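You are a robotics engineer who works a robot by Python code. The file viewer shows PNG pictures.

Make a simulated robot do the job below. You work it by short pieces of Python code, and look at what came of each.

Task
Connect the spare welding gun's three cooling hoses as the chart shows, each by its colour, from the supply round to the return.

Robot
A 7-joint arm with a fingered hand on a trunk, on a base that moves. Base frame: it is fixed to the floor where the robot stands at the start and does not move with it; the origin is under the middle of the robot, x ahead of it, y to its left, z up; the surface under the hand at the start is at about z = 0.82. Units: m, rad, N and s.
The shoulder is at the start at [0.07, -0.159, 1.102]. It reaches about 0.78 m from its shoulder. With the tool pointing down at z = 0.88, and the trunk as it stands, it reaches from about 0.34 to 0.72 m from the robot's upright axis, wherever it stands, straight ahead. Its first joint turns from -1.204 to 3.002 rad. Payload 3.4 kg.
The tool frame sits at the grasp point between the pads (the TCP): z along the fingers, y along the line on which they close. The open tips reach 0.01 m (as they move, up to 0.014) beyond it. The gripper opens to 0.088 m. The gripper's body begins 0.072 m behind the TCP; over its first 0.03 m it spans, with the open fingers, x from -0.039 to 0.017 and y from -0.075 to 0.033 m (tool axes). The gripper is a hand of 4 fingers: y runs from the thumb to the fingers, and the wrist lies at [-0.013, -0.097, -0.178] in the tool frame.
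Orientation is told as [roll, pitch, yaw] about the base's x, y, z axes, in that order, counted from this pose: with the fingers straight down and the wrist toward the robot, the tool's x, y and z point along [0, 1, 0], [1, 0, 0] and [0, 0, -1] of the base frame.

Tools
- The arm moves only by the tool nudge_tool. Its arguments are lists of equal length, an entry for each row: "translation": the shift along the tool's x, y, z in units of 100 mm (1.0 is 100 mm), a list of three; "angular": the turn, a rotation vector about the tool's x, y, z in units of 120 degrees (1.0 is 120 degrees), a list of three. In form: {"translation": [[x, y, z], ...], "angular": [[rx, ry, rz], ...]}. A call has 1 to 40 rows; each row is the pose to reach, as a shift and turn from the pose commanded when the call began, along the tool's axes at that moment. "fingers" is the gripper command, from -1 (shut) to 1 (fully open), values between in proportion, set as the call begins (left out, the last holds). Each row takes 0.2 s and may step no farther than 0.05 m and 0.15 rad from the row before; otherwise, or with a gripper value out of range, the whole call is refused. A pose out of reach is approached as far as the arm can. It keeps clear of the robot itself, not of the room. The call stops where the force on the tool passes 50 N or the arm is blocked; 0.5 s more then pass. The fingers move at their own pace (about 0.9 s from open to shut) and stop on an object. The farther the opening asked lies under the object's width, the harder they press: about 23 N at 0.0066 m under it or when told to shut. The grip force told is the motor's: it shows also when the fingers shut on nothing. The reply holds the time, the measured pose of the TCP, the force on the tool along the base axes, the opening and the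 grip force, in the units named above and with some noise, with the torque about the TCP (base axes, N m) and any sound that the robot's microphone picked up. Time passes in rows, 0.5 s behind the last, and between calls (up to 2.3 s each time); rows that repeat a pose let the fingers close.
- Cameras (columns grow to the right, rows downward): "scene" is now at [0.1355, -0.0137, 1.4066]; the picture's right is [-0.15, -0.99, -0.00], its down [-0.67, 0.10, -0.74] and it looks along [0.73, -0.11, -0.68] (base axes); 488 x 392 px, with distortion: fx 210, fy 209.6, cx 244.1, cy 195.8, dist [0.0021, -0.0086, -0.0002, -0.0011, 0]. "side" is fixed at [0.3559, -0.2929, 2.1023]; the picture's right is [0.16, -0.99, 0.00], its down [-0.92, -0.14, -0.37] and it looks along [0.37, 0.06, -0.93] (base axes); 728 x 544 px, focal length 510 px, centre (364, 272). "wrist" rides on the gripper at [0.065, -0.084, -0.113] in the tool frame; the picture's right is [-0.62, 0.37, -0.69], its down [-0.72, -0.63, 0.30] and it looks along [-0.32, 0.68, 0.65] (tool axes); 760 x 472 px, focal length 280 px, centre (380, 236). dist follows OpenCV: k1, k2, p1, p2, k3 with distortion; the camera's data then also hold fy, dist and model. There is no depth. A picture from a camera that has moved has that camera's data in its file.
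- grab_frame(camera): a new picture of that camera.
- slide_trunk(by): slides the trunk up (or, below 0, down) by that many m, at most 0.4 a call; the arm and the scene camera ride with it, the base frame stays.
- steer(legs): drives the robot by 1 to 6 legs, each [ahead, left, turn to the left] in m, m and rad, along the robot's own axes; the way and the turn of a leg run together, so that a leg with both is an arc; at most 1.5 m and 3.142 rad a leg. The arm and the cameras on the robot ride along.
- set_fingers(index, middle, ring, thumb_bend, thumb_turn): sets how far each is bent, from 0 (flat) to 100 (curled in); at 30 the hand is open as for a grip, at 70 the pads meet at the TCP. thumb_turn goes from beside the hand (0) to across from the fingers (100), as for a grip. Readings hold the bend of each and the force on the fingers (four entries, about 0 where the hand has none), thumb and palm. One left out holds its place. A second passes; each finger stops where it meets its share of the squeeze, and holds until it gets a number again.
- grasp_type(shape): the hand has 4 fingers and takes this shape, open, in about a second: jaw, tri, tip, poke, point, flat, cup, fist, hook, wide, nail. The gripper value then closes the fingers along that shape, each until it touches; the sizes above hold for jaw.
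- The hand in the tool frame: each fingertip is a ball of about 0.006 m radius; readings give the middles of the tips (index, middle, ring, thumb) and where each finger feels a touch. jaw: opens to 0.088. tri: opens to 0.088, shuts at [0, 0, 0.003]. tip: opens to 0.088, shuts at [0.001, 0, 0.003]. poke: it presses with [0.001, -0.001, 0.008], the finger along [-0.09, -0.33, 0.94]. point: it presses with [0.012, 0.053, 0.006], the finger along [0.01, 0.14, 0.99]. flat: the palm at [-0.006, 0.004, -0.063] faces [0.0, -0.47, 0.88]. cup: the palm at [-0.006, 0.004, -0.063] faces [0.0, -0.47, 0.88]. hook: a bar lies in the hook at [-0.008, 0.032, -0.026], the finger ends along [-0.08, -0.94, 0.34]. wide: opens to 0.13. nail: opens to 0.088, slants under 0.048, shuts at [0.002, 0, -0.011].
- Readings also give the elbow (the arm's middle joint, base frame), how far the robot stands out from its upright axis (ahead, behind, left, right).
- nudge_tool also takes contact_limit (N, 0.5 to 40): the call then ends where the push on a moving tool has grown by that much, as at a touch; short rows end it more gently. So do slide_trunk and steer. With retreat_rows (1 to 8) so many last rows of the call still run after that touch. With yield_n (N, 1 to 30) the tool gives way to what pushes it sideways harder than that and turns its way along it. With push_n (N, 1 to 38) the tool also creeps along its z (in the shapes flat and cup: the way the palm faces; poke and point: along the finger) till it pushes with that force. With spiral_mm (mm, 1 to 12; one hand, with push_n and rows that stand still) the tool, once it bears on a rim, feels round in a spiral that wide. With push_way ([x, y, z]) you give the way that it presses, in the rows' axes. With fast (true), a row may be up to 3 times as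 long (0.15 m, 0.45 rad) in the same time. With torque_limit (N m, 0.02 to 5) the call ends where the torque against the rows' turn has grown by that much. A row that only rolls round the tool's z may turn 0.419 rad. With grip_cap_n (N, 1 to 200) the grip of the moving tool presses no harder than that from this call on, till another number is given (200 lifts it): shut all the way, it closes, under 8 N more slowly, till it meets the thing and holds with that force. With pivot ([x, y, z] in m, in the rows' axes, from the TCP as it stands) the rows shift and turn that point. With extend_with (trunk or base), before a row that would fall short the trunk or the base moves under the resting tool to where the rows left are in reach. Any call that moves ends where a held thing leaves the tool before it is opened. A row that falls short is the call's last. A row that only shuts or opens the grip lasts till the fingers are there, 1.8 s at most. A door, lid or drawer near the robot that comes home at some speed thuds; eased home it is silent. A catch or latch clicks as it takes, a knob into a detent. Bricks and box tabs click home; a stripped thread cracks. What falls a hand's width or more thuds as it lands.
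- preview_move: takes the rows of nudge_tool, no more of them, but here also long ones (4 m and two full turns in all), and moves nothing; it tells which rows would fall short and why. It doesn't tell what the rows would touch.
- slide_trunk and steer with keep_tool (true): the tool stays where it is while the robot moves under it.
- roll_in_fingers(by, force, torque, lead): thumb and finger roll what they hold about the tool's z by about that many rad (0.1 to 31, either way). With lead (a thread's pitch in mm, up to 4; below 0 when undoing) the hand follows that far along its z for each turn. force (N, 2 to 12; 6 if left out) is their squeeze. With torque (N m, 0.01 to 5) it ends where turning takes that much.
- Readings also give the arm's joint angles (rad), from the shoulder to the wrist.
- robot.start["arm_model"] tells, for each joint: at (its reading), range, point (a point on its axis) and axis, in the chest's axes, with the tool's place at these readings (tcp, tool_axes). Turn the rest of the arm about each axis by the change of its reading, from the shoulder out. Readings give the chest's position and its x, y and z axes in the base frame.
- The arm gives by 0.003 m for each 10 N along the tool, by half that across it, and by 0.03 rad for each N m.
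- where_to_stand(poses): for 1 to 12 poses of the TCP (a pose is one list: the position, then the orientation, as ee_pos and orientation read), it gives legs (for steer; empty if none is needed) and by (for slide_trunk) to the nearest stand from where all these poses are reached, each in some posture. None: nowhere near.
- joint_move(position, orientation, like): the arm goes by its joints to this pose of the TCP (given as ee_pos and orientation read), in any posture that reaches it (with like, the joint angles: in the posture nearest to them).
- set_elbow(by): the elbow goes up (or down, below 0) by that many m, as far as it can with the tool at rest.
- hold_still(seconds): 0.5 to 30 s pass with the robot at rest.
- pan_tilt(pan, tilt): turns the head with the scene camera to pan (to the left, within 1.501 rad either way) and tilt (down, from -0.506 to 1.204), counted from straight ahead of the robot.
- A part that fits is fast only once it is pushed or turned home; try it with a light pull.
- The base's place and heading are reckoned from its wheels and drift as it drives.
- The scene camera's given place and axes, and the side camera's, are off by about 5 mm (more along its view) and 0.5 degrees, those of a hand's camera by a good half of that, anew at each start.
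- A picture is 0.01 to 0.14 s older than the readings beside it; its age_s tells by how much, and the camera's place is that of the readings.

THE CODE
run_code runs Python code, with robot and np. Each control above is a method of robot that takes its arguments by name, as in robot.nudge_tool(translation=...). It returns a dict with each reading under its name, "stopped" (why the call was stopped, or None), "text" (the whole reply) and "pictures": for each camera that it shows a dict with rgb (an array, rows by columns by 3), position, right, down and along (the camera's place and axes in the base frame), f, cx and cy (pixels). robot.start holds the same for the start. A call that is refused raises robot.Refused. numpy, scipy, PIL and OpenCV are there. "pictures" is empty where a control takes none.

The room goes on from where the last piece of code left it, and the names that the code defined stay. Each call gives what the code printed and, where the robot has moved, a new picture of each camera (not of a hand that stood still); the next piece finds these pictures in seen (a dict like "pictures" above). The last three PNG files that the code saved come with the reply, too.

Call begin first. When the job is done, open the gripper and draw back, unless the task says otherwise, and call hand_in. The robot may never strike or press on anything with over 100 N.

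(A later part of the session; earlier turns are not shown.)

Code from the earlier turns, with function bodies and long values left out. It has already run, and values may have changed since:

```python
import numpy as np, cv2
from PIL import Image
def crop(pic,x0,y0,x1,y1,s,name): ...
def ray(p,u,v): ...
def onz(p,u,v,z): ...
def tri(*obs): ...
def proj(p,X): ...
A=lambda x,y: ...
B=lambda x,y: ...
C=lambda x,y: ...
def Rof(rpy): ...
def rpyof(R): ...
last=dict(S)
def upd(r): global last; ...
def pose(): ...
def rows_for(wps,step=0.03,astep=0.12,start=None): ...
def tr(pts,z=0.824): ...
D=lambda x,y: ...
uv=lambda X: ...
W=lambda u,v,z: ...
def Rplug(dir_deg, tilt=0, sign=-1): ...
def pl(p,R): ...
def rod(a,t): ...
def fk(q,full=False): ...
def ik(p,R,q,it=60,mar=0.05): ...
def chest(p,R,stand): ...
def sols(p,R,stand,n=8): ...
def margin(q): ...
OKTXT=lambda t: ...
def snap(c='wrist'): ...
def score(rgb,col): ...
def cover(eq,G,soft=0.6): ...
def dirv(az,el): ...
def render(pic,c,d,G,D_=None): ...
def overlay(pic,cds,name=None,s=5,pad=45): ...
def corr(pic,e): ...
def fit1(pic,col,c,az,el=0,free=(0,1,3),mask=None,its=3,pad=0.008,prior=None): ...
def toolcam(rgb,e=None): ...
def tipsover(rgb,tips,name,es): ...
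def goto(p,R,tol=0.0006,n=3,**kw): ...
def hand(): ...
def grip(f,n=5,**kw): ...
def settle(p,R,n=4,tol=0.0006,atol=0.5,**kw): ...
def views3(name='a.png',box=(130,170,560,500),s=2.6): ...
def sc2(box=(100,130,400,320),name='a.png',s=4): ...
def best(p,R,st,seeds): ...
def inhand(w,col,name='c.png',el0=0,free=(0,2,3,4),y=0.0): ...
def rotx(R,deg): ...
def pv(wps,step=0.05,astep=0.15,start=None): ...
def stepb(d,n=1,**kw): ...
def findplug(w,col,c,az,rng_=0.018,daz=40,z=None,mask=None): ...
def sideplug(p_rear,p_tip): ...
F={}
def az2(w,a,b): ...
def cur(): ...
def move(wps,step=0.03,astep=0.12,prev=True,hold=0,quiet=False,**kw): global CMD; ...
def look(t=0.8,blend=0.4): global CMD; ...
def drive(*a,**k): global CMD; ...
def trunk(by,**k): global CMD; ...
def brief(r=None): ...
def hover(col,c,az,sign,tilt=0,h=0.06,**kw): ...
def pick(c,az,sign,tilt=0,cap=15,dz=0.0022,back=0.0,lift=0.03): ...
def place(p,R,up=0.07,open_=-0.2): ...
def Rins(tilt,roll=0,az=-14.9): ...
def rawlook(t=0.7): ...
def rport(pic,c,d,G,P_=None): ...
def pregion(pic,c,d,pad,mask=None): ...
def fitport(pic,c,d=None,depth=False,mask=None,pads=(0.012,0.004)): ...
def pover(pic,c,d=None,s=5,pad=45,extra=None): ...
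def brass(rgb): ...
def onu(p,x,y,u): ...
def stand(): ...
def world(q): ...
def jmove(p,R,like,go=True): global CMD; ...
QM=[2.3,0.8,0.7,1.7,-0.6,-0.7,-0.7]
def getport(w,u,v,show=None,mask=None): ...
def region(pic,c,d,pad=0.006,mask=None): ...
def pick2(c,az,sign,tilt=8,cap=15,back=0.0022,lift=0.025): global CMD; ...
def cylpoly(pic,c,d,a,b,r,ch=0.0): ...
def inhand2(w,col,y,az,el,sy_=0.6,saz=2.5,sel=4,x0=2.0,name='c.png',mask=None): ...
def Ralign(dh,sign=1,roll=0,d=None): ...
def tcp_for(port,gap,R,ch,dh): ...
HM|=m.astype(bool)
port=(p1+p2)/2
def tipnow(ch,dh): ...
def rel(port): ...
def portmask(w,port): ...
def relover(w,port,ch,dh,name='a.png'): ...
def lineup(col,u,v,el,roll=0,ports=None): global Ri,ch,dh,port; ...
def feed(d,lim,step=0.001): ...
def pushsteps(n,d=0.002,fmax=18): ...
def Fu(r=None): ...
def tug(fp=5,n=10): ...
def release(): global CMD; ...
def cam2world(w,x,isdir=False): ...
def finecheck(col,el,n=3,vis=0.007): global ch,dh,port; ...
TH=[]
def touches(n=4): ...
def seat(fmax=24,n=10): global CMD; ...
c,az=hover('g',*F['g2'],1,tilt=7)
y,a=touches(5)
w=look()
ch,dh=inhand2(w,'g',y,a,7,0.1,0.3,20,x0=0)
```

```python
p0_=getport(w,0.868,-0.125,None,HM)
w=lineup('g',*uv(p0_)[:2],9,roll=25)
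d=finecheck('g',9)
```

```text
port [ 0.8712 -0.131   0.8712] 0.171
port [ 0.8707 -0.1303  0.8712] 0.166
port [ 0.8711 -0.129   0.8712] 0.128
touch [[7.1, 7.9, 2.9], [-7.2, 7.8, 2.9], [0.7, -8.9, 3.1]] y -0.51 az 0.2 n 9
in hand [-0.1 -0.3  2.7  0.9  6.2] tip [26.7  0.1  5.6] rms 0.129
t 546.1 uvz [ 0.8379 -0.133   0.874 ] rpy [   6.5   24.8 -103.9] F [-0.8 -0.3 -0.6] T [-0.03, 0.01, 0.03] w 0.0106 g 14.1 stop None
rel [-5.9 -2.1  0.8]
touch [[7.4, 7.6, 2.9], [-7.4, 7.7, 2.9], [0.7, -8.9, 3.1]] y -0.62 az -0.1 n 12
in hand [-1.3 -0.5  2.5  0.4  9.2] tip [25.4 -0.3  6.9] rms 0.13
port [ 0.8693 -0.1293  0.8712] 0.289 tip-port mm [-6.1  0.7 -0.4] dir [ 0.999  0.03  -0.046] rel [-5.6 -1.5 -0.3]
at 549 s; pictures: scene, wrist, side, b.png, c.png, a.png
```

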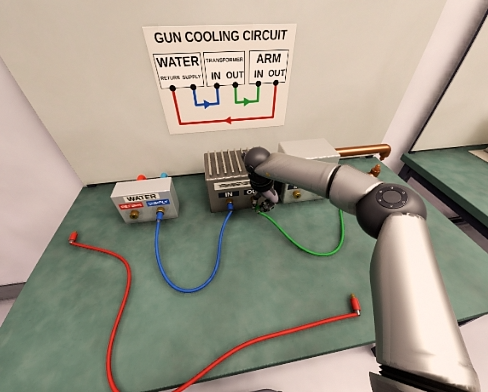

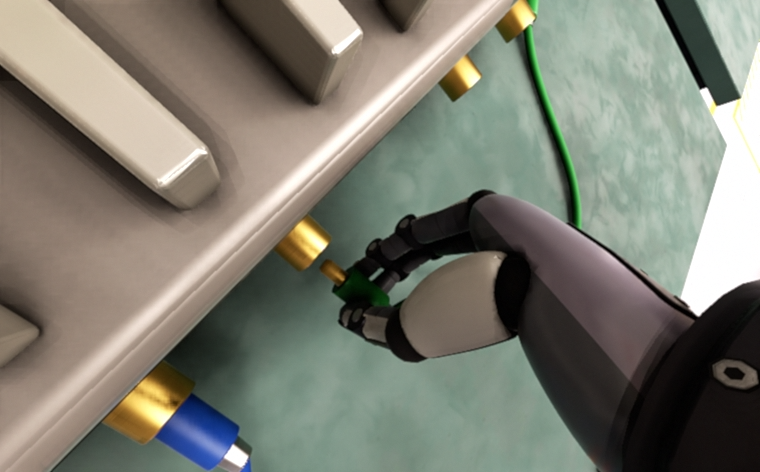

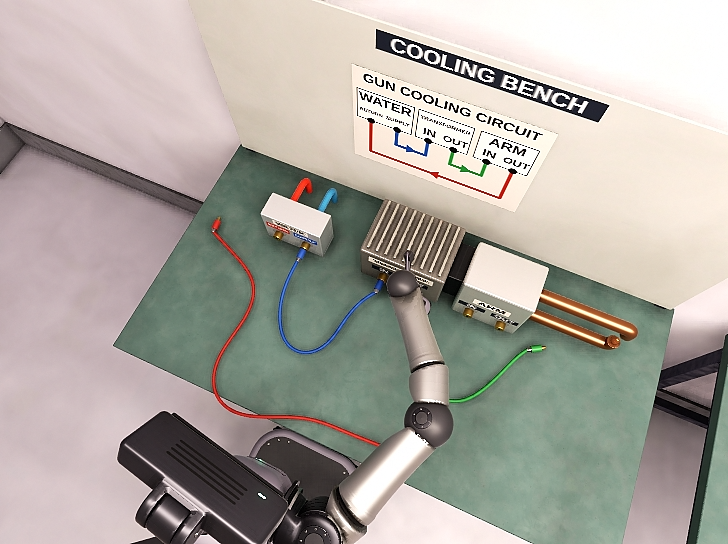

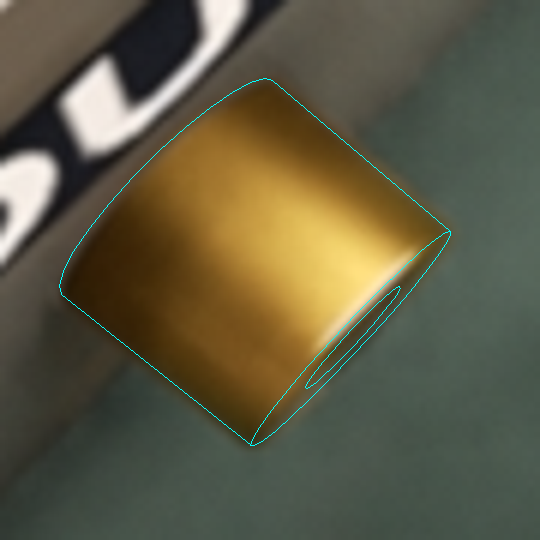

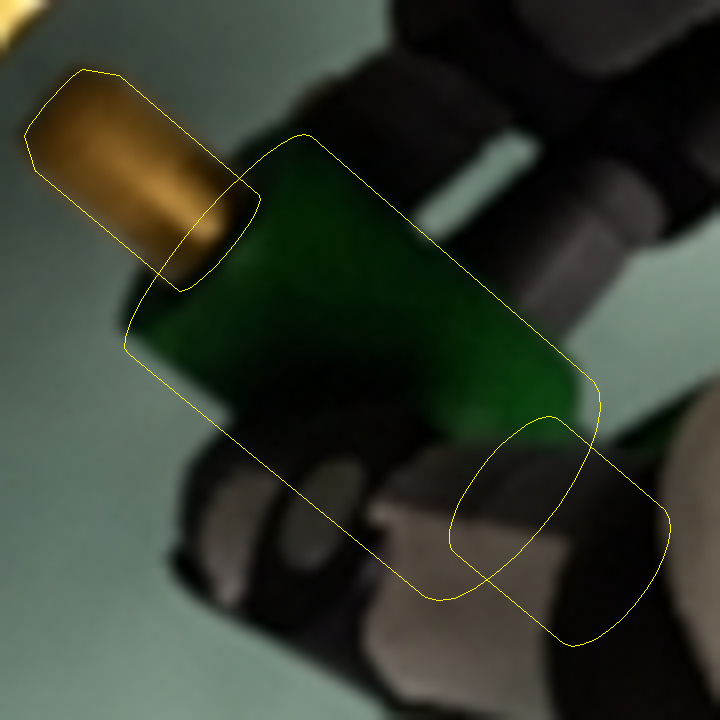

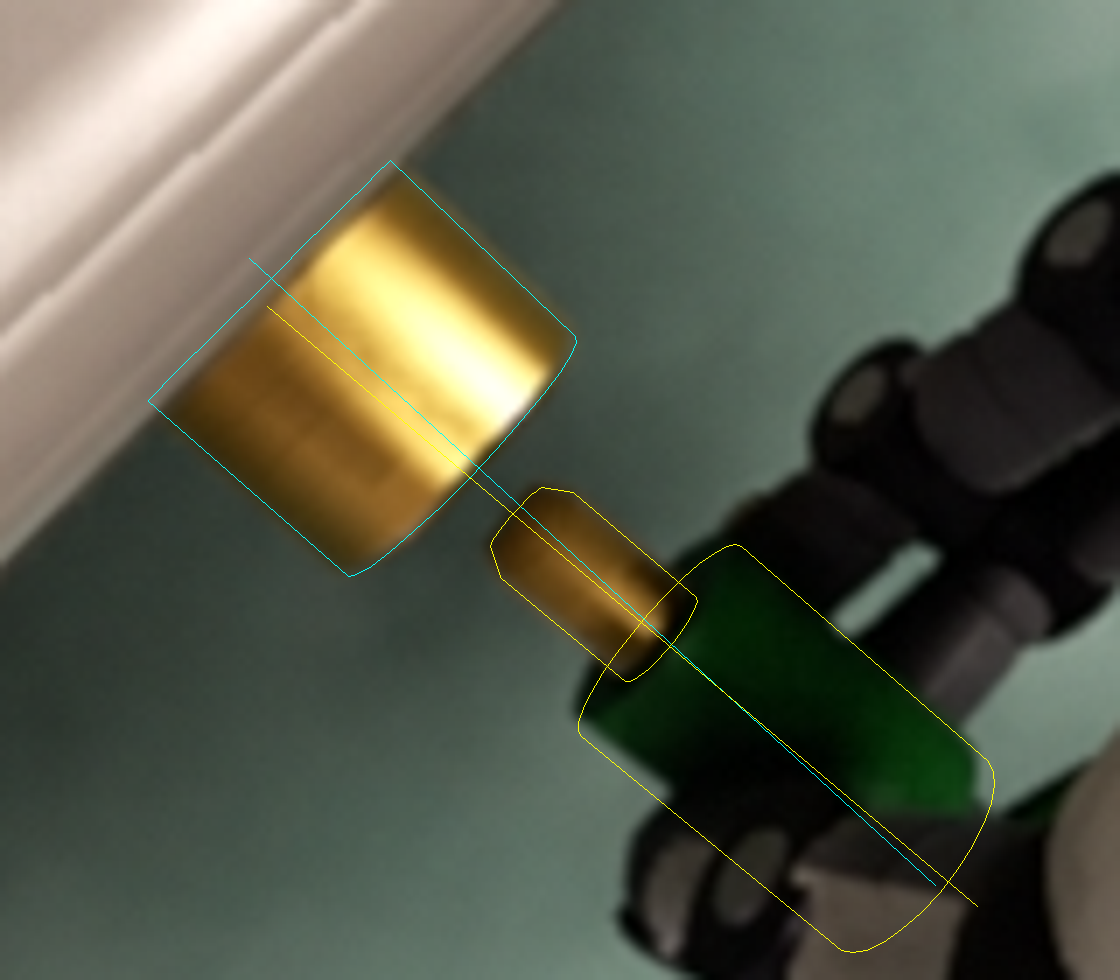

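```python
def insert(d,corr_=True):
    p,R=cur()
    if corr_: move([(p+W(0,-0.7*d[1],-0.5*d[2]),R)],hold=1,prev=False,quiet=True)
    r=feed(0.015,6);depth=rel(port)[0]
    if depth<2.5: print('did not enter');w=look(0.5,0);relover(w,port,ch,dh);return False
    if seat() and tug():
        release();w=look();crop(w,130,130,430,370,4,'a.png');return True
    w=look(0.5,0);relover(w,port,ch,dh);return False
print(insert(d))
```

```text
t 552.9 uvz [ 0.8486 -0.1314  0.8725] rpy [   6.5   24.6 -103.8] F [-2.6 -1.1 -0.5] T [-0.01, 0.01, 0.03] w 0.0109 g 13.9 stop stopped in row 14: the force on the tool changed by as much as was asked; the commanded pose now lies on the row's line, as far along as the tool got
  rel [ 5.1  0.2 -2.2] F [-2.3 -1.  -1.3] []
0 rel [ 5.   0.  -1.3] F [-3.9 -1.6 -1.3] T [0.0, 0.04, -0.01] w 0.0109 g 14.3 None None
1 rel [ 5.2 -0.2 -1.5] F [-7.7 -2.2 -2.1] T [0.0, 0.07, 0.01] w 0.0097 g 22.1 None None
2 rel [ 5.6 -0.2 -2.1] F [-11.3  -2.2  -3. ] T [0.04, 0.1, -0.06] w 0.0097 g 21.5 None None
3 rel [ 5.9 -0.3 -2.6] F [-12.8  -2.9  -3.6] T [0.03, 0.05, -0.06] w 0.0092 g 22.0 None None
4 rel [10.4 -1.2 -1.2] F [-11.8  -1.2  -2. ] T [-0.01, 0.01, 0.03] w 0.0095 g 22.0 None None
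5 rel [10.1  0.6 -0.4] F [-11.7  -0.1  -1.6] T [0.03, 0.03, 0.04] w 0.0098 g 21.8 None None
6 rel [12.2  1.4 -3.1] F [-14.6  -1.   -3.7] T [0.01, 0.03, 0.01] w 0.0099 g 21.9 None None
7 rel [15.3 -0.1 -0.6] F [-14.8  -1.5  -3.7] T [0.01, 0.06, -0.05] w 0.0099 g 22.0 None snap
tips [[0.0062, 0.0107, 0.0035], [-0.0075, 0.0112, 0.0031], [-0.0216, -0.0029, -0.0551], [-0.0008, -0.0126, 0.0015]] ff [14.6, 9.5, 0.1, 0.0, 20.3, 0.0] touch [[0.0065, 0.0079, 0.0025], [-0.008, 0.0075, 0.0027], None, [-0.0006, -0.0096, 0.0016]] q [1.827, 0.38, 1.114, 1.03, 1.731, 1.438, -0.951]
 pull 0 [15.2 -0.2 -0.7] [-12.7  -0.8  -3.3] None None
 pull 1 [13.5  0.4 -2.3] [-9.2 -0.7 -2.9] None None
 pull 2 [12.9  0.6 -2.4] [-5.5 -0.9 -2. ] None None
 pull 3 [12.5  0.4 -1.5] [-5.2 -0.7 -2.4] None None
 pull 4 [12.   0.3 -1.5] [-1.9  0.6 -2.3] None None
 pull 5 [11.9  0.4 -1.7] [ 1.4  0.9 -2.4] None None
 pull 6 [11.4  0.3 -1.7] [ 4.4  1.2 -1.7] None None
 pull 7 [11.8  0.6 -0.6] [ 6.8  0.8 -1.2] None None
 rest [ 4.7  1.4 -2.4]
t 568.9 uvz [ 0.8548 -0.1312  0.8742] rpy [   6.5   24.7 -103.9] F [ 1.   0.6 -0.4] T [0.01, 0.02, 0.01] w 0.0316 g 0.0 stop None
t 572.1 uvz [ 0.8036 -0.1309  0.9137] rpy [   6.5   24.8 -103.9] F [-0.6 -0.1 -0.1] T [-0.01, 0.0, -0.01] w 0.0316 g 0.1 stop None
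True
at 573 s; pictures: scene, wrist, side, a.png
```

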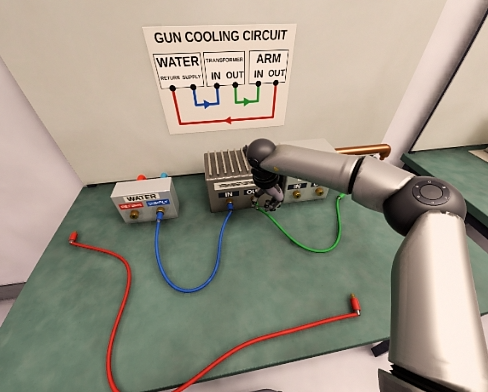

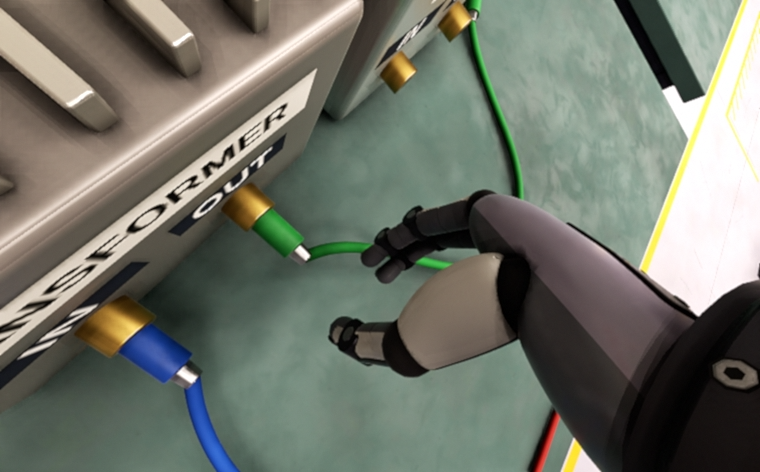

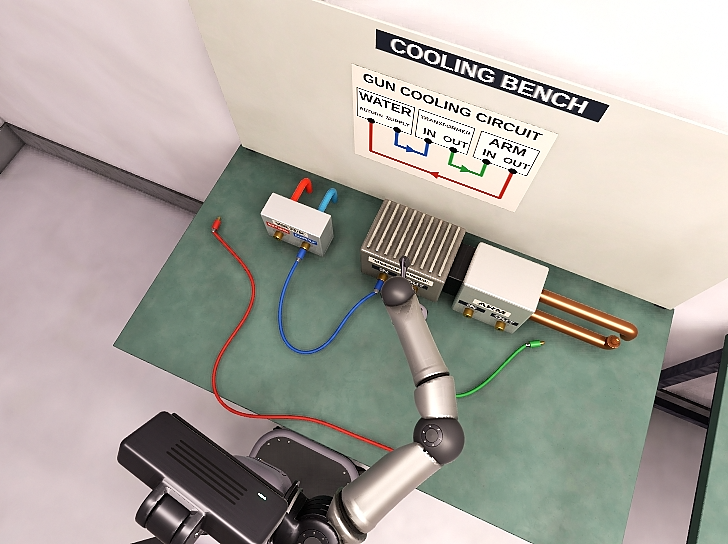

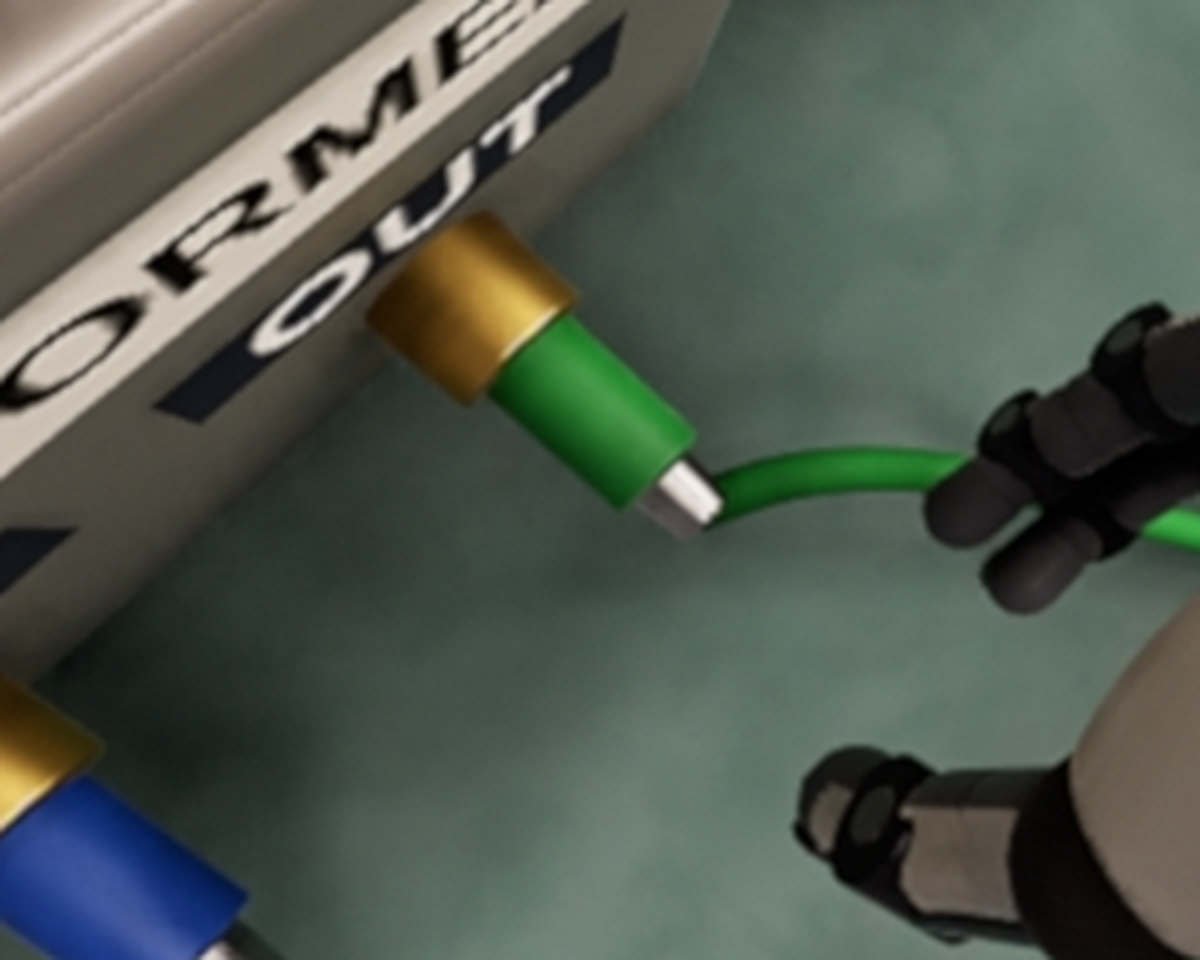

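```python
move([(W(0.72,-0.14,1.0),Rplug(0,10,1))],step=0.02,quiet=True)
move([(W(0.72,-0.27,1.02),Rplug(30,15,1))],step=0.02,quiet=True);wa=look()
move([(W(0.74,-0.36,0.96),Rplug(40,15,1))],step=0.02,quiet=True);wb=look()
move([(W(0.60,-0.02,1.12),Rplug(75,0,1))],step=0.02,quiet=True);upd(robot.hold_still(seconds=0.6))
s=snap('scene');p,R=pose()
im=np.array(Image.fromarray(s['rgb']).resize((488*3,392*3),Image.BICUBIC))
for t,colr in [(toolcam(None)['position'],(255,0,0)),(np.zeros(3),(0,255,0)),([-0.039,0,-0.05],(0,255,255)),([-0.039,-0.04,-0.1],(0,255,255))]:
    cv2.circle(im,tuple((proj(s,p+R@np.array(t))*3).astype(int).tolist()),4,colr,-1)
Image.fromarray(im).save('c.png');crop(wa,0,0,760,472,2,'a.png');crop(wb,0,0,760,472,2,'b.png')
```

```text
at 586 s; pictures: scene, wrist, side, c.png, a.png, b.png
```

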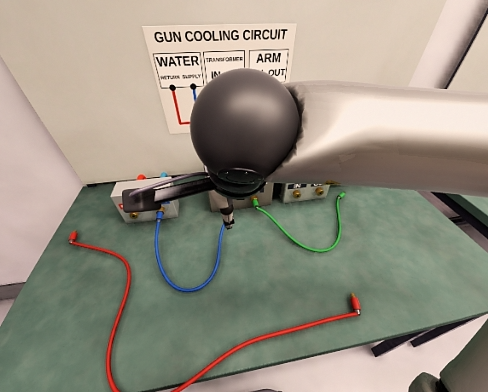

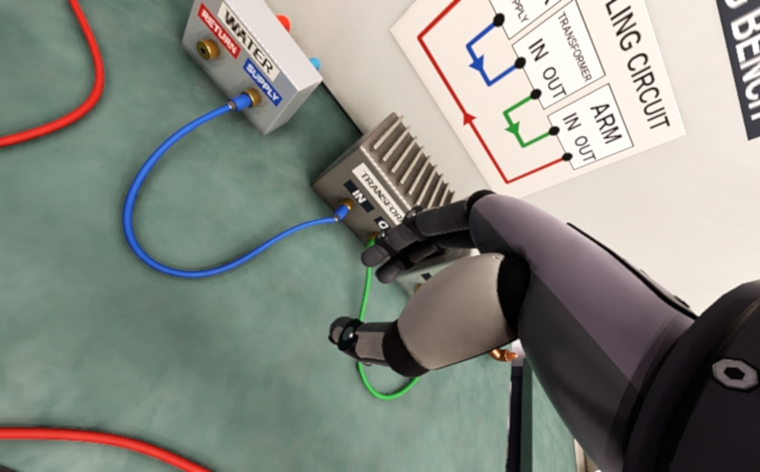

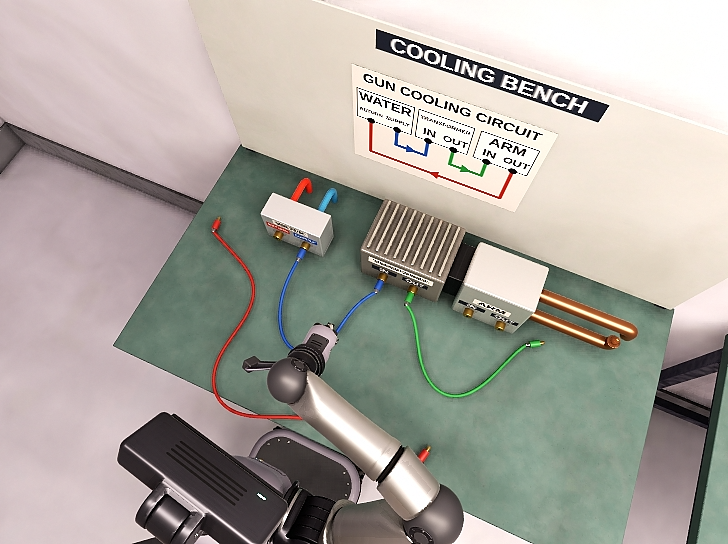

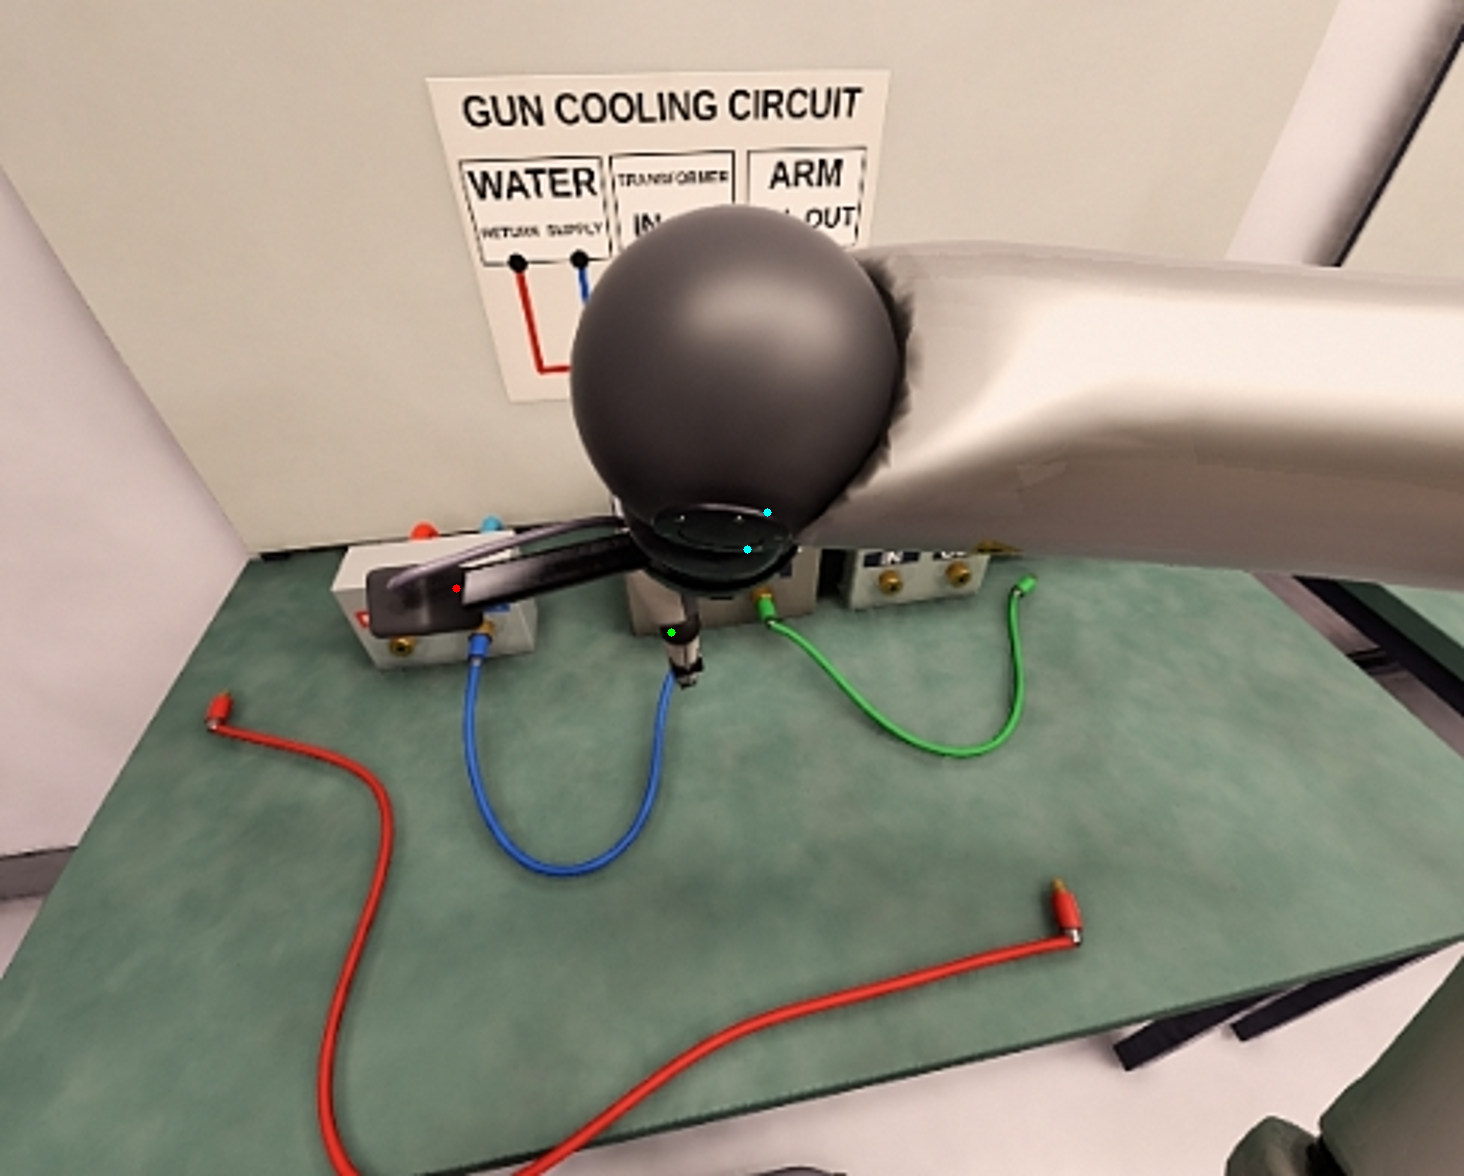

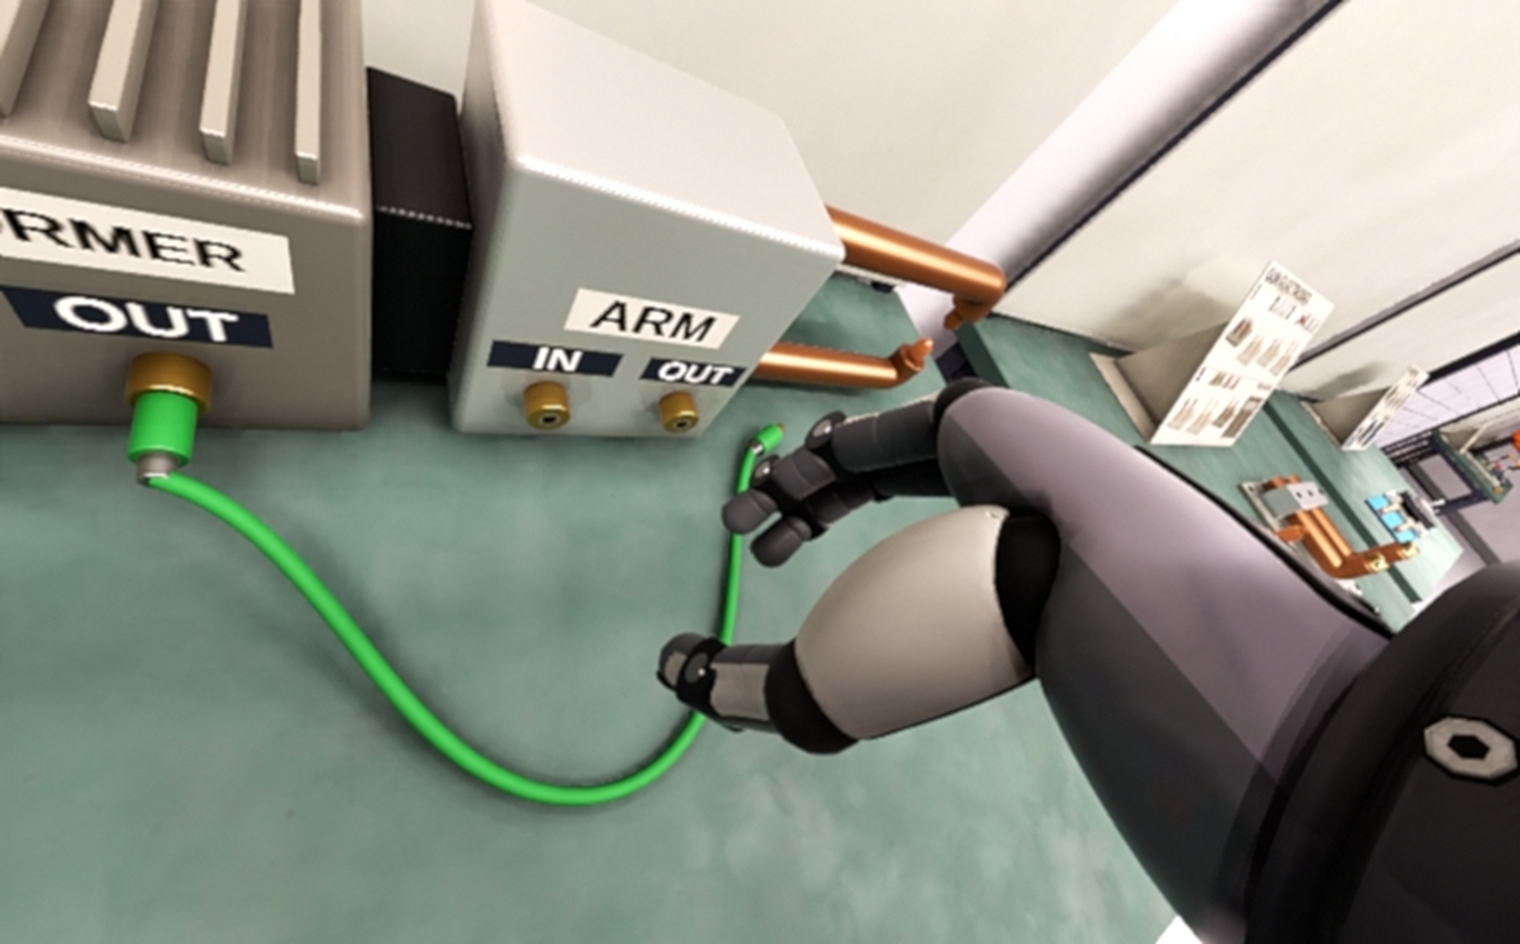

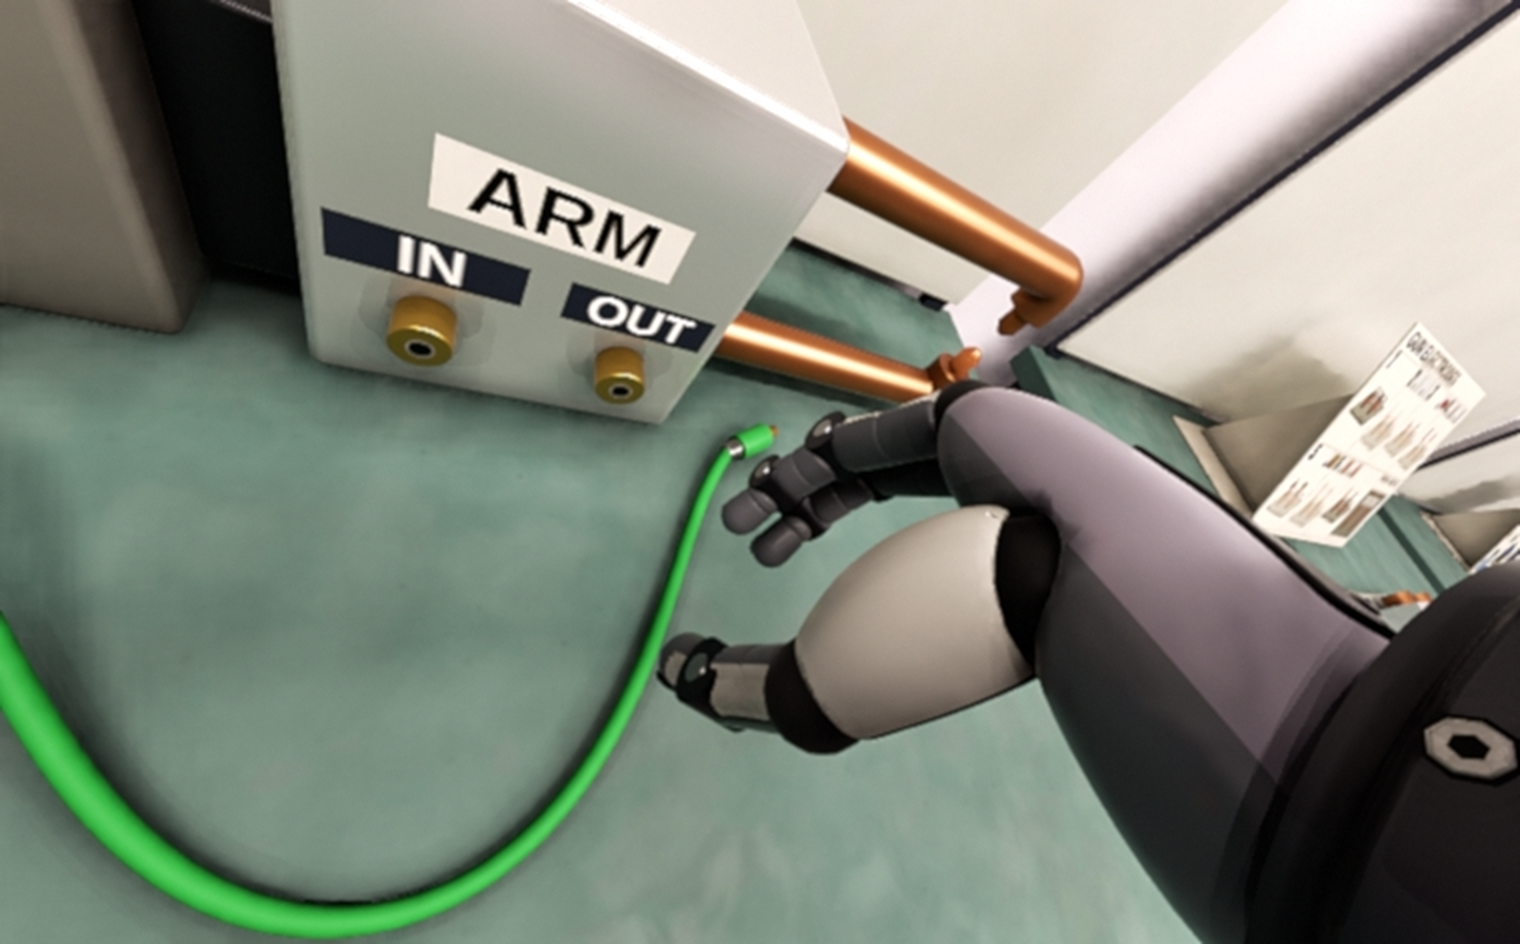

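```python
for n,a,b in [('armTR',(838,252),(845,146)),('armBR',(697,434),(660,421)),('armBL',(455,430),(312,358)),('cu low',(765,362),(735,337)),('cu up',(836,236),(840,160)),('cu tip',(926,345),(972,354))]:
    X,e=tri((wa,a[0]/2,a[1]/2),(wb,b[0]/2,b[1]/2));print(n,uv(X),e)
AIN=getport(wb,0.870,-0.281);AOUT=getport(wb,0.870,-0.362);getport(wa,0.870,-0.281);getport(wa,0.870,-0.362)
F['g1']=findplug(wb,'g',*az2(wb,(732/2,449/2),(778/2,431/2)))
```

```text
armTR [ 0.8933 -0.404   1.0076] [0.0013, 0.0013]
armBR [ 0.8952 -0.4077  0.8197] [0.0006, 0.0006]
armBL [ 0.8895 -0.2388  0.8249] [0.0002, 0.0002]
cu low [ 0.8955 -0.4164  0.9063] [0.0032, 0.0032]
cu up [ 0.9282 -0.428   0.9913] [0.0021, 0.0021]
cu tip [ 0.939  -0.6134  0.9111] [0.0005, 0.0005]
port [ 0.8704 -0.2805  0.8712] 0.135
port [ 0.8707 -0.3651  0.8712] 0.136
port [ 0.8692 -0.28    0.8712] 0.175
port [ 0.8693 -0.364   0.8712] 0.188
plug g uv [ 0.8853 -0.4653  0.8297] az -71.7 score 1.19 rms 0.127
at 586 s; pictures: none, as the robot has not moved
```

```python
HP=[onz(wb,x/2,y/2,0.8255) for x,y in [(692,520),(676,580),(660,632),(636,692),(600,757),(545,825)]]
print(np.array([uv(h) for h in HP]))
move([(W(0.69,-0.15,1.10),Rplug(60,10,1))],step=0.03,quiet=True)
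jmove(W(0.70,-0.18,1.10),Rplug(-45,10,-1),QM)
drive(0.25,-0.20)
move([(W(0.76,-0.42,0.90),Rplug(-35,0,-1))],step=0.02,hold=1)
w=look()
```

```text
[[ 0.8271 -0.4202  0.8255]
 [ 0.7915 -0.4076  0.8255]
 [ 0.7647 -0.3969  0.8255]
 [ 0.7377 -0.3836  0.8255]
 [ 0.7131 -0.3669  0.8255]
 [ 0.6922 -0.3457  0.8255]]
q [ 2.72  1.01  0.84  1.74 -0.83 -1.14 -0.56] e 0.0001 tcp u max 0.791 z min 1.099 elbow z min 1.196
t 591.7 uvz [ 0.7001 -0.1819  1.1003] rpy [-10.2  -0.1  45. ] F [ 0.3  0.1 -0.4] T [0.0, -0.01, 0.02] w 0.0316 g 0.0 stop None
[2.705, 1.025, 0.866, 1.759, -0.85, -1.143, -0.534]
robot [ 0.2501 -0.1992] -15.01149423242757 None
t 596.8 uvz [ 0.7603 -0.4205  0.9009] rpy [ 0.  -0.1 55.1] F [ 0.1 -0.1 -0.3] T [-0.03, 0.0, -0.03] w 0.0316 g 0.0 stop None
at 598 s; pictures: scene, wrist, side
```

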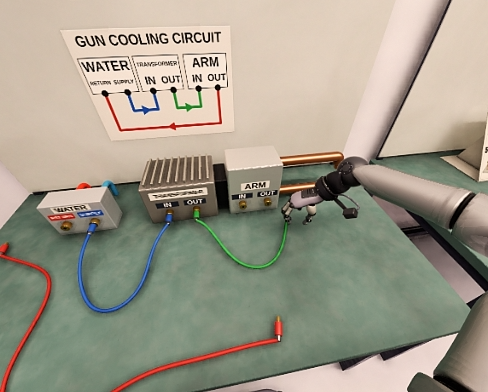

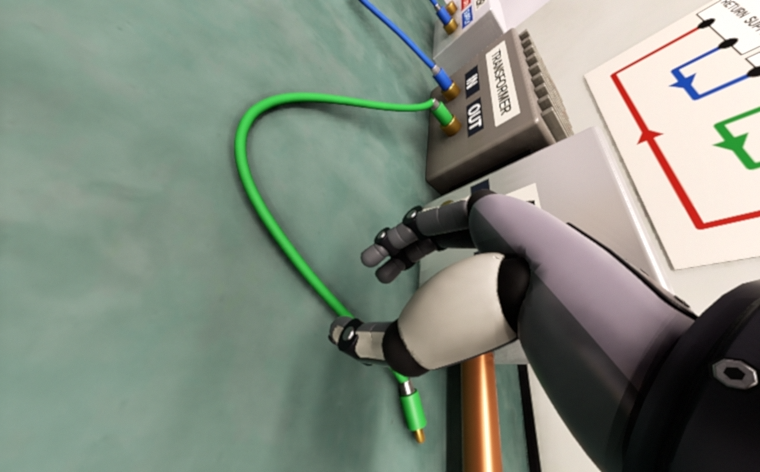

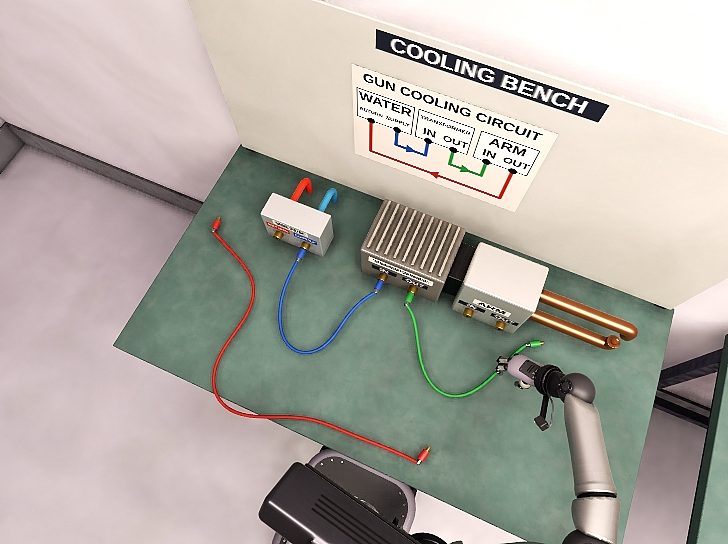

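```python
HP=[onz(w,x,y,0.825) for x,y in [(285,247),(305,271),(325,294),(342,312)]]
print(np.array([uv(h) for h in HP]))
hc=(HP[2]+HP[3])/2;hd=HP[3]-HP[1];ha=np.degrees(np.arctan2(hd[1],hd[0]));print(uv(hc),ha)
Rg=Rplug(ha,0,-1);hc[2]=0
move([(hc+[0,0,0.842],Rg)],step=0.01,hold=1,fingers=-0.45);look(0.5)
move([(hc+[0,0,0.825],Rg)],step=0.002,contact_limit=3.5)
upd(robot.hold_still(seconds=0.5));CMD=None
grip(-1,7,grip_cap_n=8);hand()
p,R=cur();move([(p+W(-0.005,0,0.012),R)],step=0.004,hold=1,quiet=True)
move([(p+W(-0.11,0.015,0.012),R)],step=0.008,hold=1);hand()
```

```text
[[ 0.7388 -0.3788  0.825 ]
 [ 0.7596 -0.3893  0.825 ]
 [ 0.7812 -0.3997  0.825 ]
 [ 0.8003 -0.4079  0.825 ]]
[ 0.7908 -0.4038  0.825 ] -39.3871356095087
t 599.4 uvz [ 0.7909 -0.4048  0.8412] rpy [ 0.1 -0.1 51. ] F [ 0.2  0.3 -0.2] T [0.01, 0.02, 0.02] w 0.0243 g 0.0 stop None
t 602.3 uvz [ 0.791  -0.4041  0.8288] rpy [ 0.2 -0.2 50.3] F [ 0.3  0.4 -0.1] T [0.0, -0.02, 0.01] w 0.0246 g 0.1 stop stopped in row 9: the force on the tool changed by as much as was asked; the commanded pose now lies on the row's line, as far along as the tool got
t 605.6 uvz [ 0.791  -0.4029  0.833 ] rpy [-0.1 -0.3 50.3] F [ 0.8 -0.1  3.2] T [-0.04, 0.04, 0.04] w 0.0 g 7.6 stop None
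tips [[0.0083, 0.003, 0.0037], [-0.007, 0.0043, 0.0045], [-0.0207, -0.0051, -0.0531], [0.0, -0.0108, 0.0036]] ff [0.0, 0.0, 0.1, 0.0, 0.0, 0.0] touch None q [1.97, 0.942, 0.824, 1.468, -0.653, -0.792, -1.117]
t 610.4 uvz [ 0.6794 -0.3877  0.842 ] rpy [ 0.1 -0.2 50.2] F [ 0.1 -0.7  0.1] T [0.0, -0.01, -0.02] w 0.0 g 7.8 stop None
tips [[0.0075, 0.0036, 0.0043], [-0.007, 0.0043, 0.0045], [-0.0218, -0.0039, -0.0553], [0.0, -0.0108, 0.0036]] ff [0.0, 0.0, 0.0, 0.0, 0.1, 0.0] touch None q [2.367, 1.257, 0.536, 2.016, -1.002, -0.714, -0.794]
at 611 s; pictures: scene, wrist, side
```

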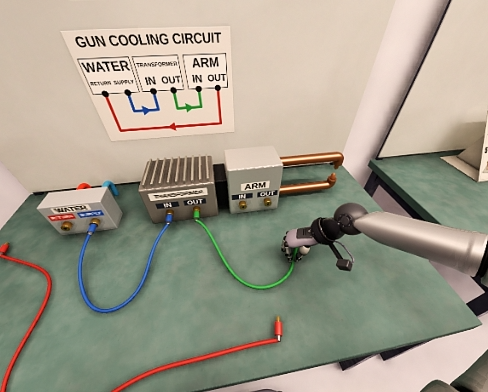

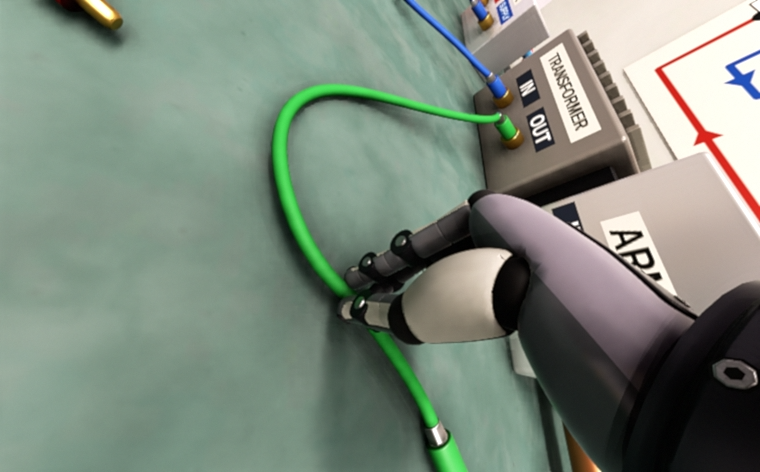

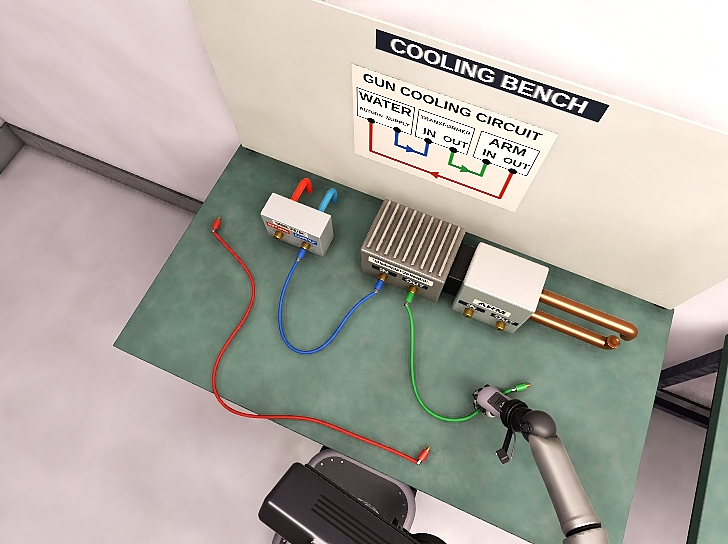

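```python
p,R=cur();move([(p+[0,0,-0.007],R)],step=0.004,quiet=True,contact_limit=3)
grip(-0.3,4)
p,R=cur();move([(p+[0,0,0.06],R)],step=0.012,hold=2,quiet=True)
w=look(1.5);crop(snap('side'),470,350,560,430,10,'a.png')
```

```text
t 613.6 uvz [ 0.6796 -0.3883  0.8356] rpy [ 0.2 -0.2 50.3] F [ 0.2  0.1 -0.2] T [-0.01, -0.01, -0.02] w 0.0299 g 0.0 stop None
at 617 s; pictures: scene, wrist, side, a.png
```

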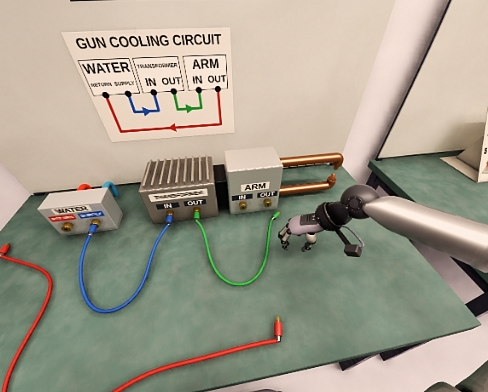

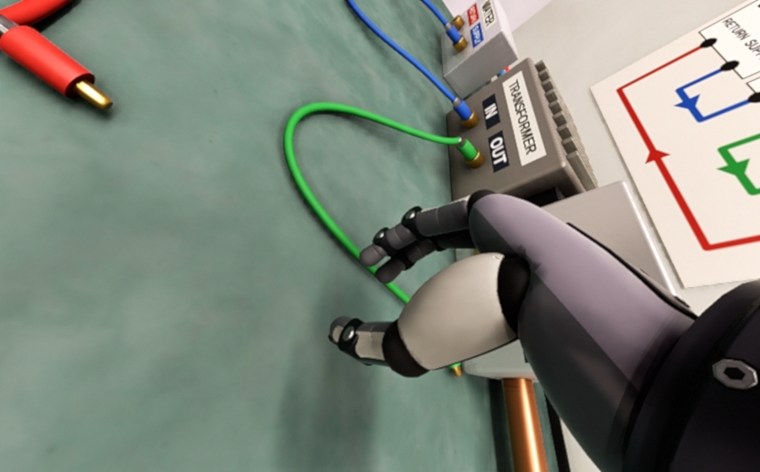

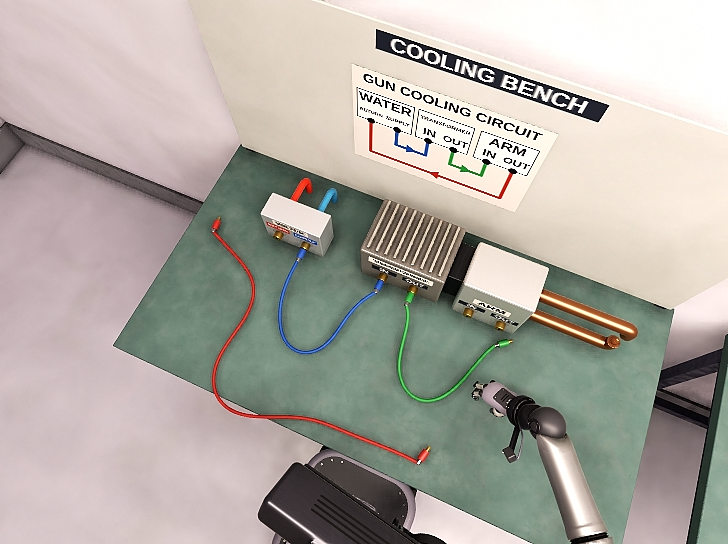

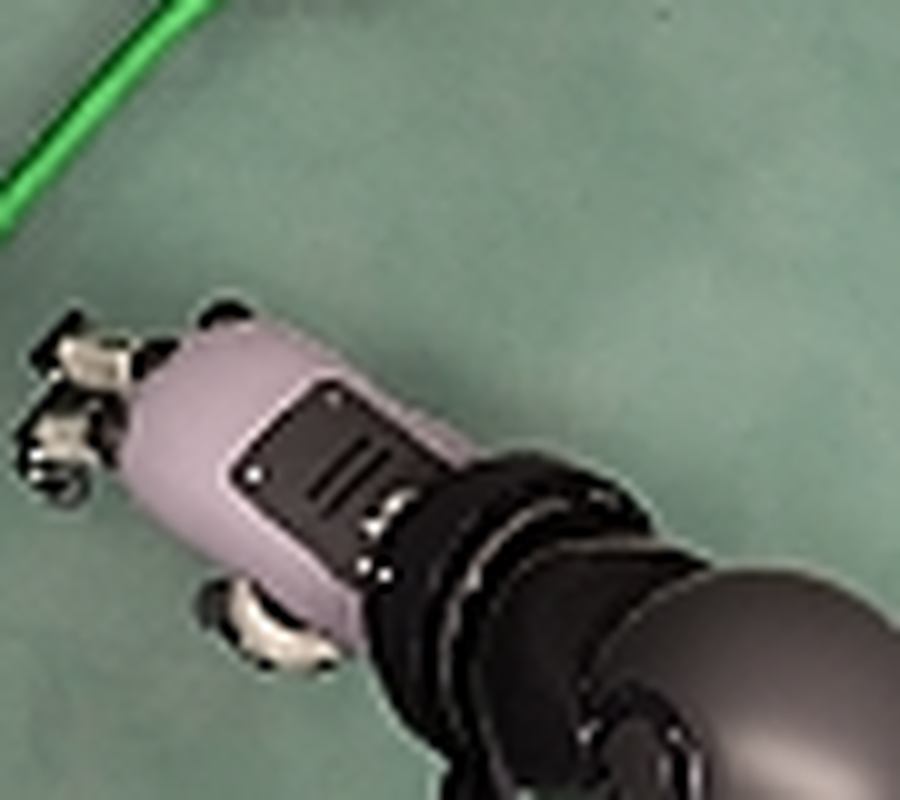

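```python
move([(W(0.76,-0.375,0.90),Rplug(-40,5,-1))],step=0.02,hold=1,quiet=True)
w=look()
```

```text
at 619 s; pictures: scene, wrist, side
```

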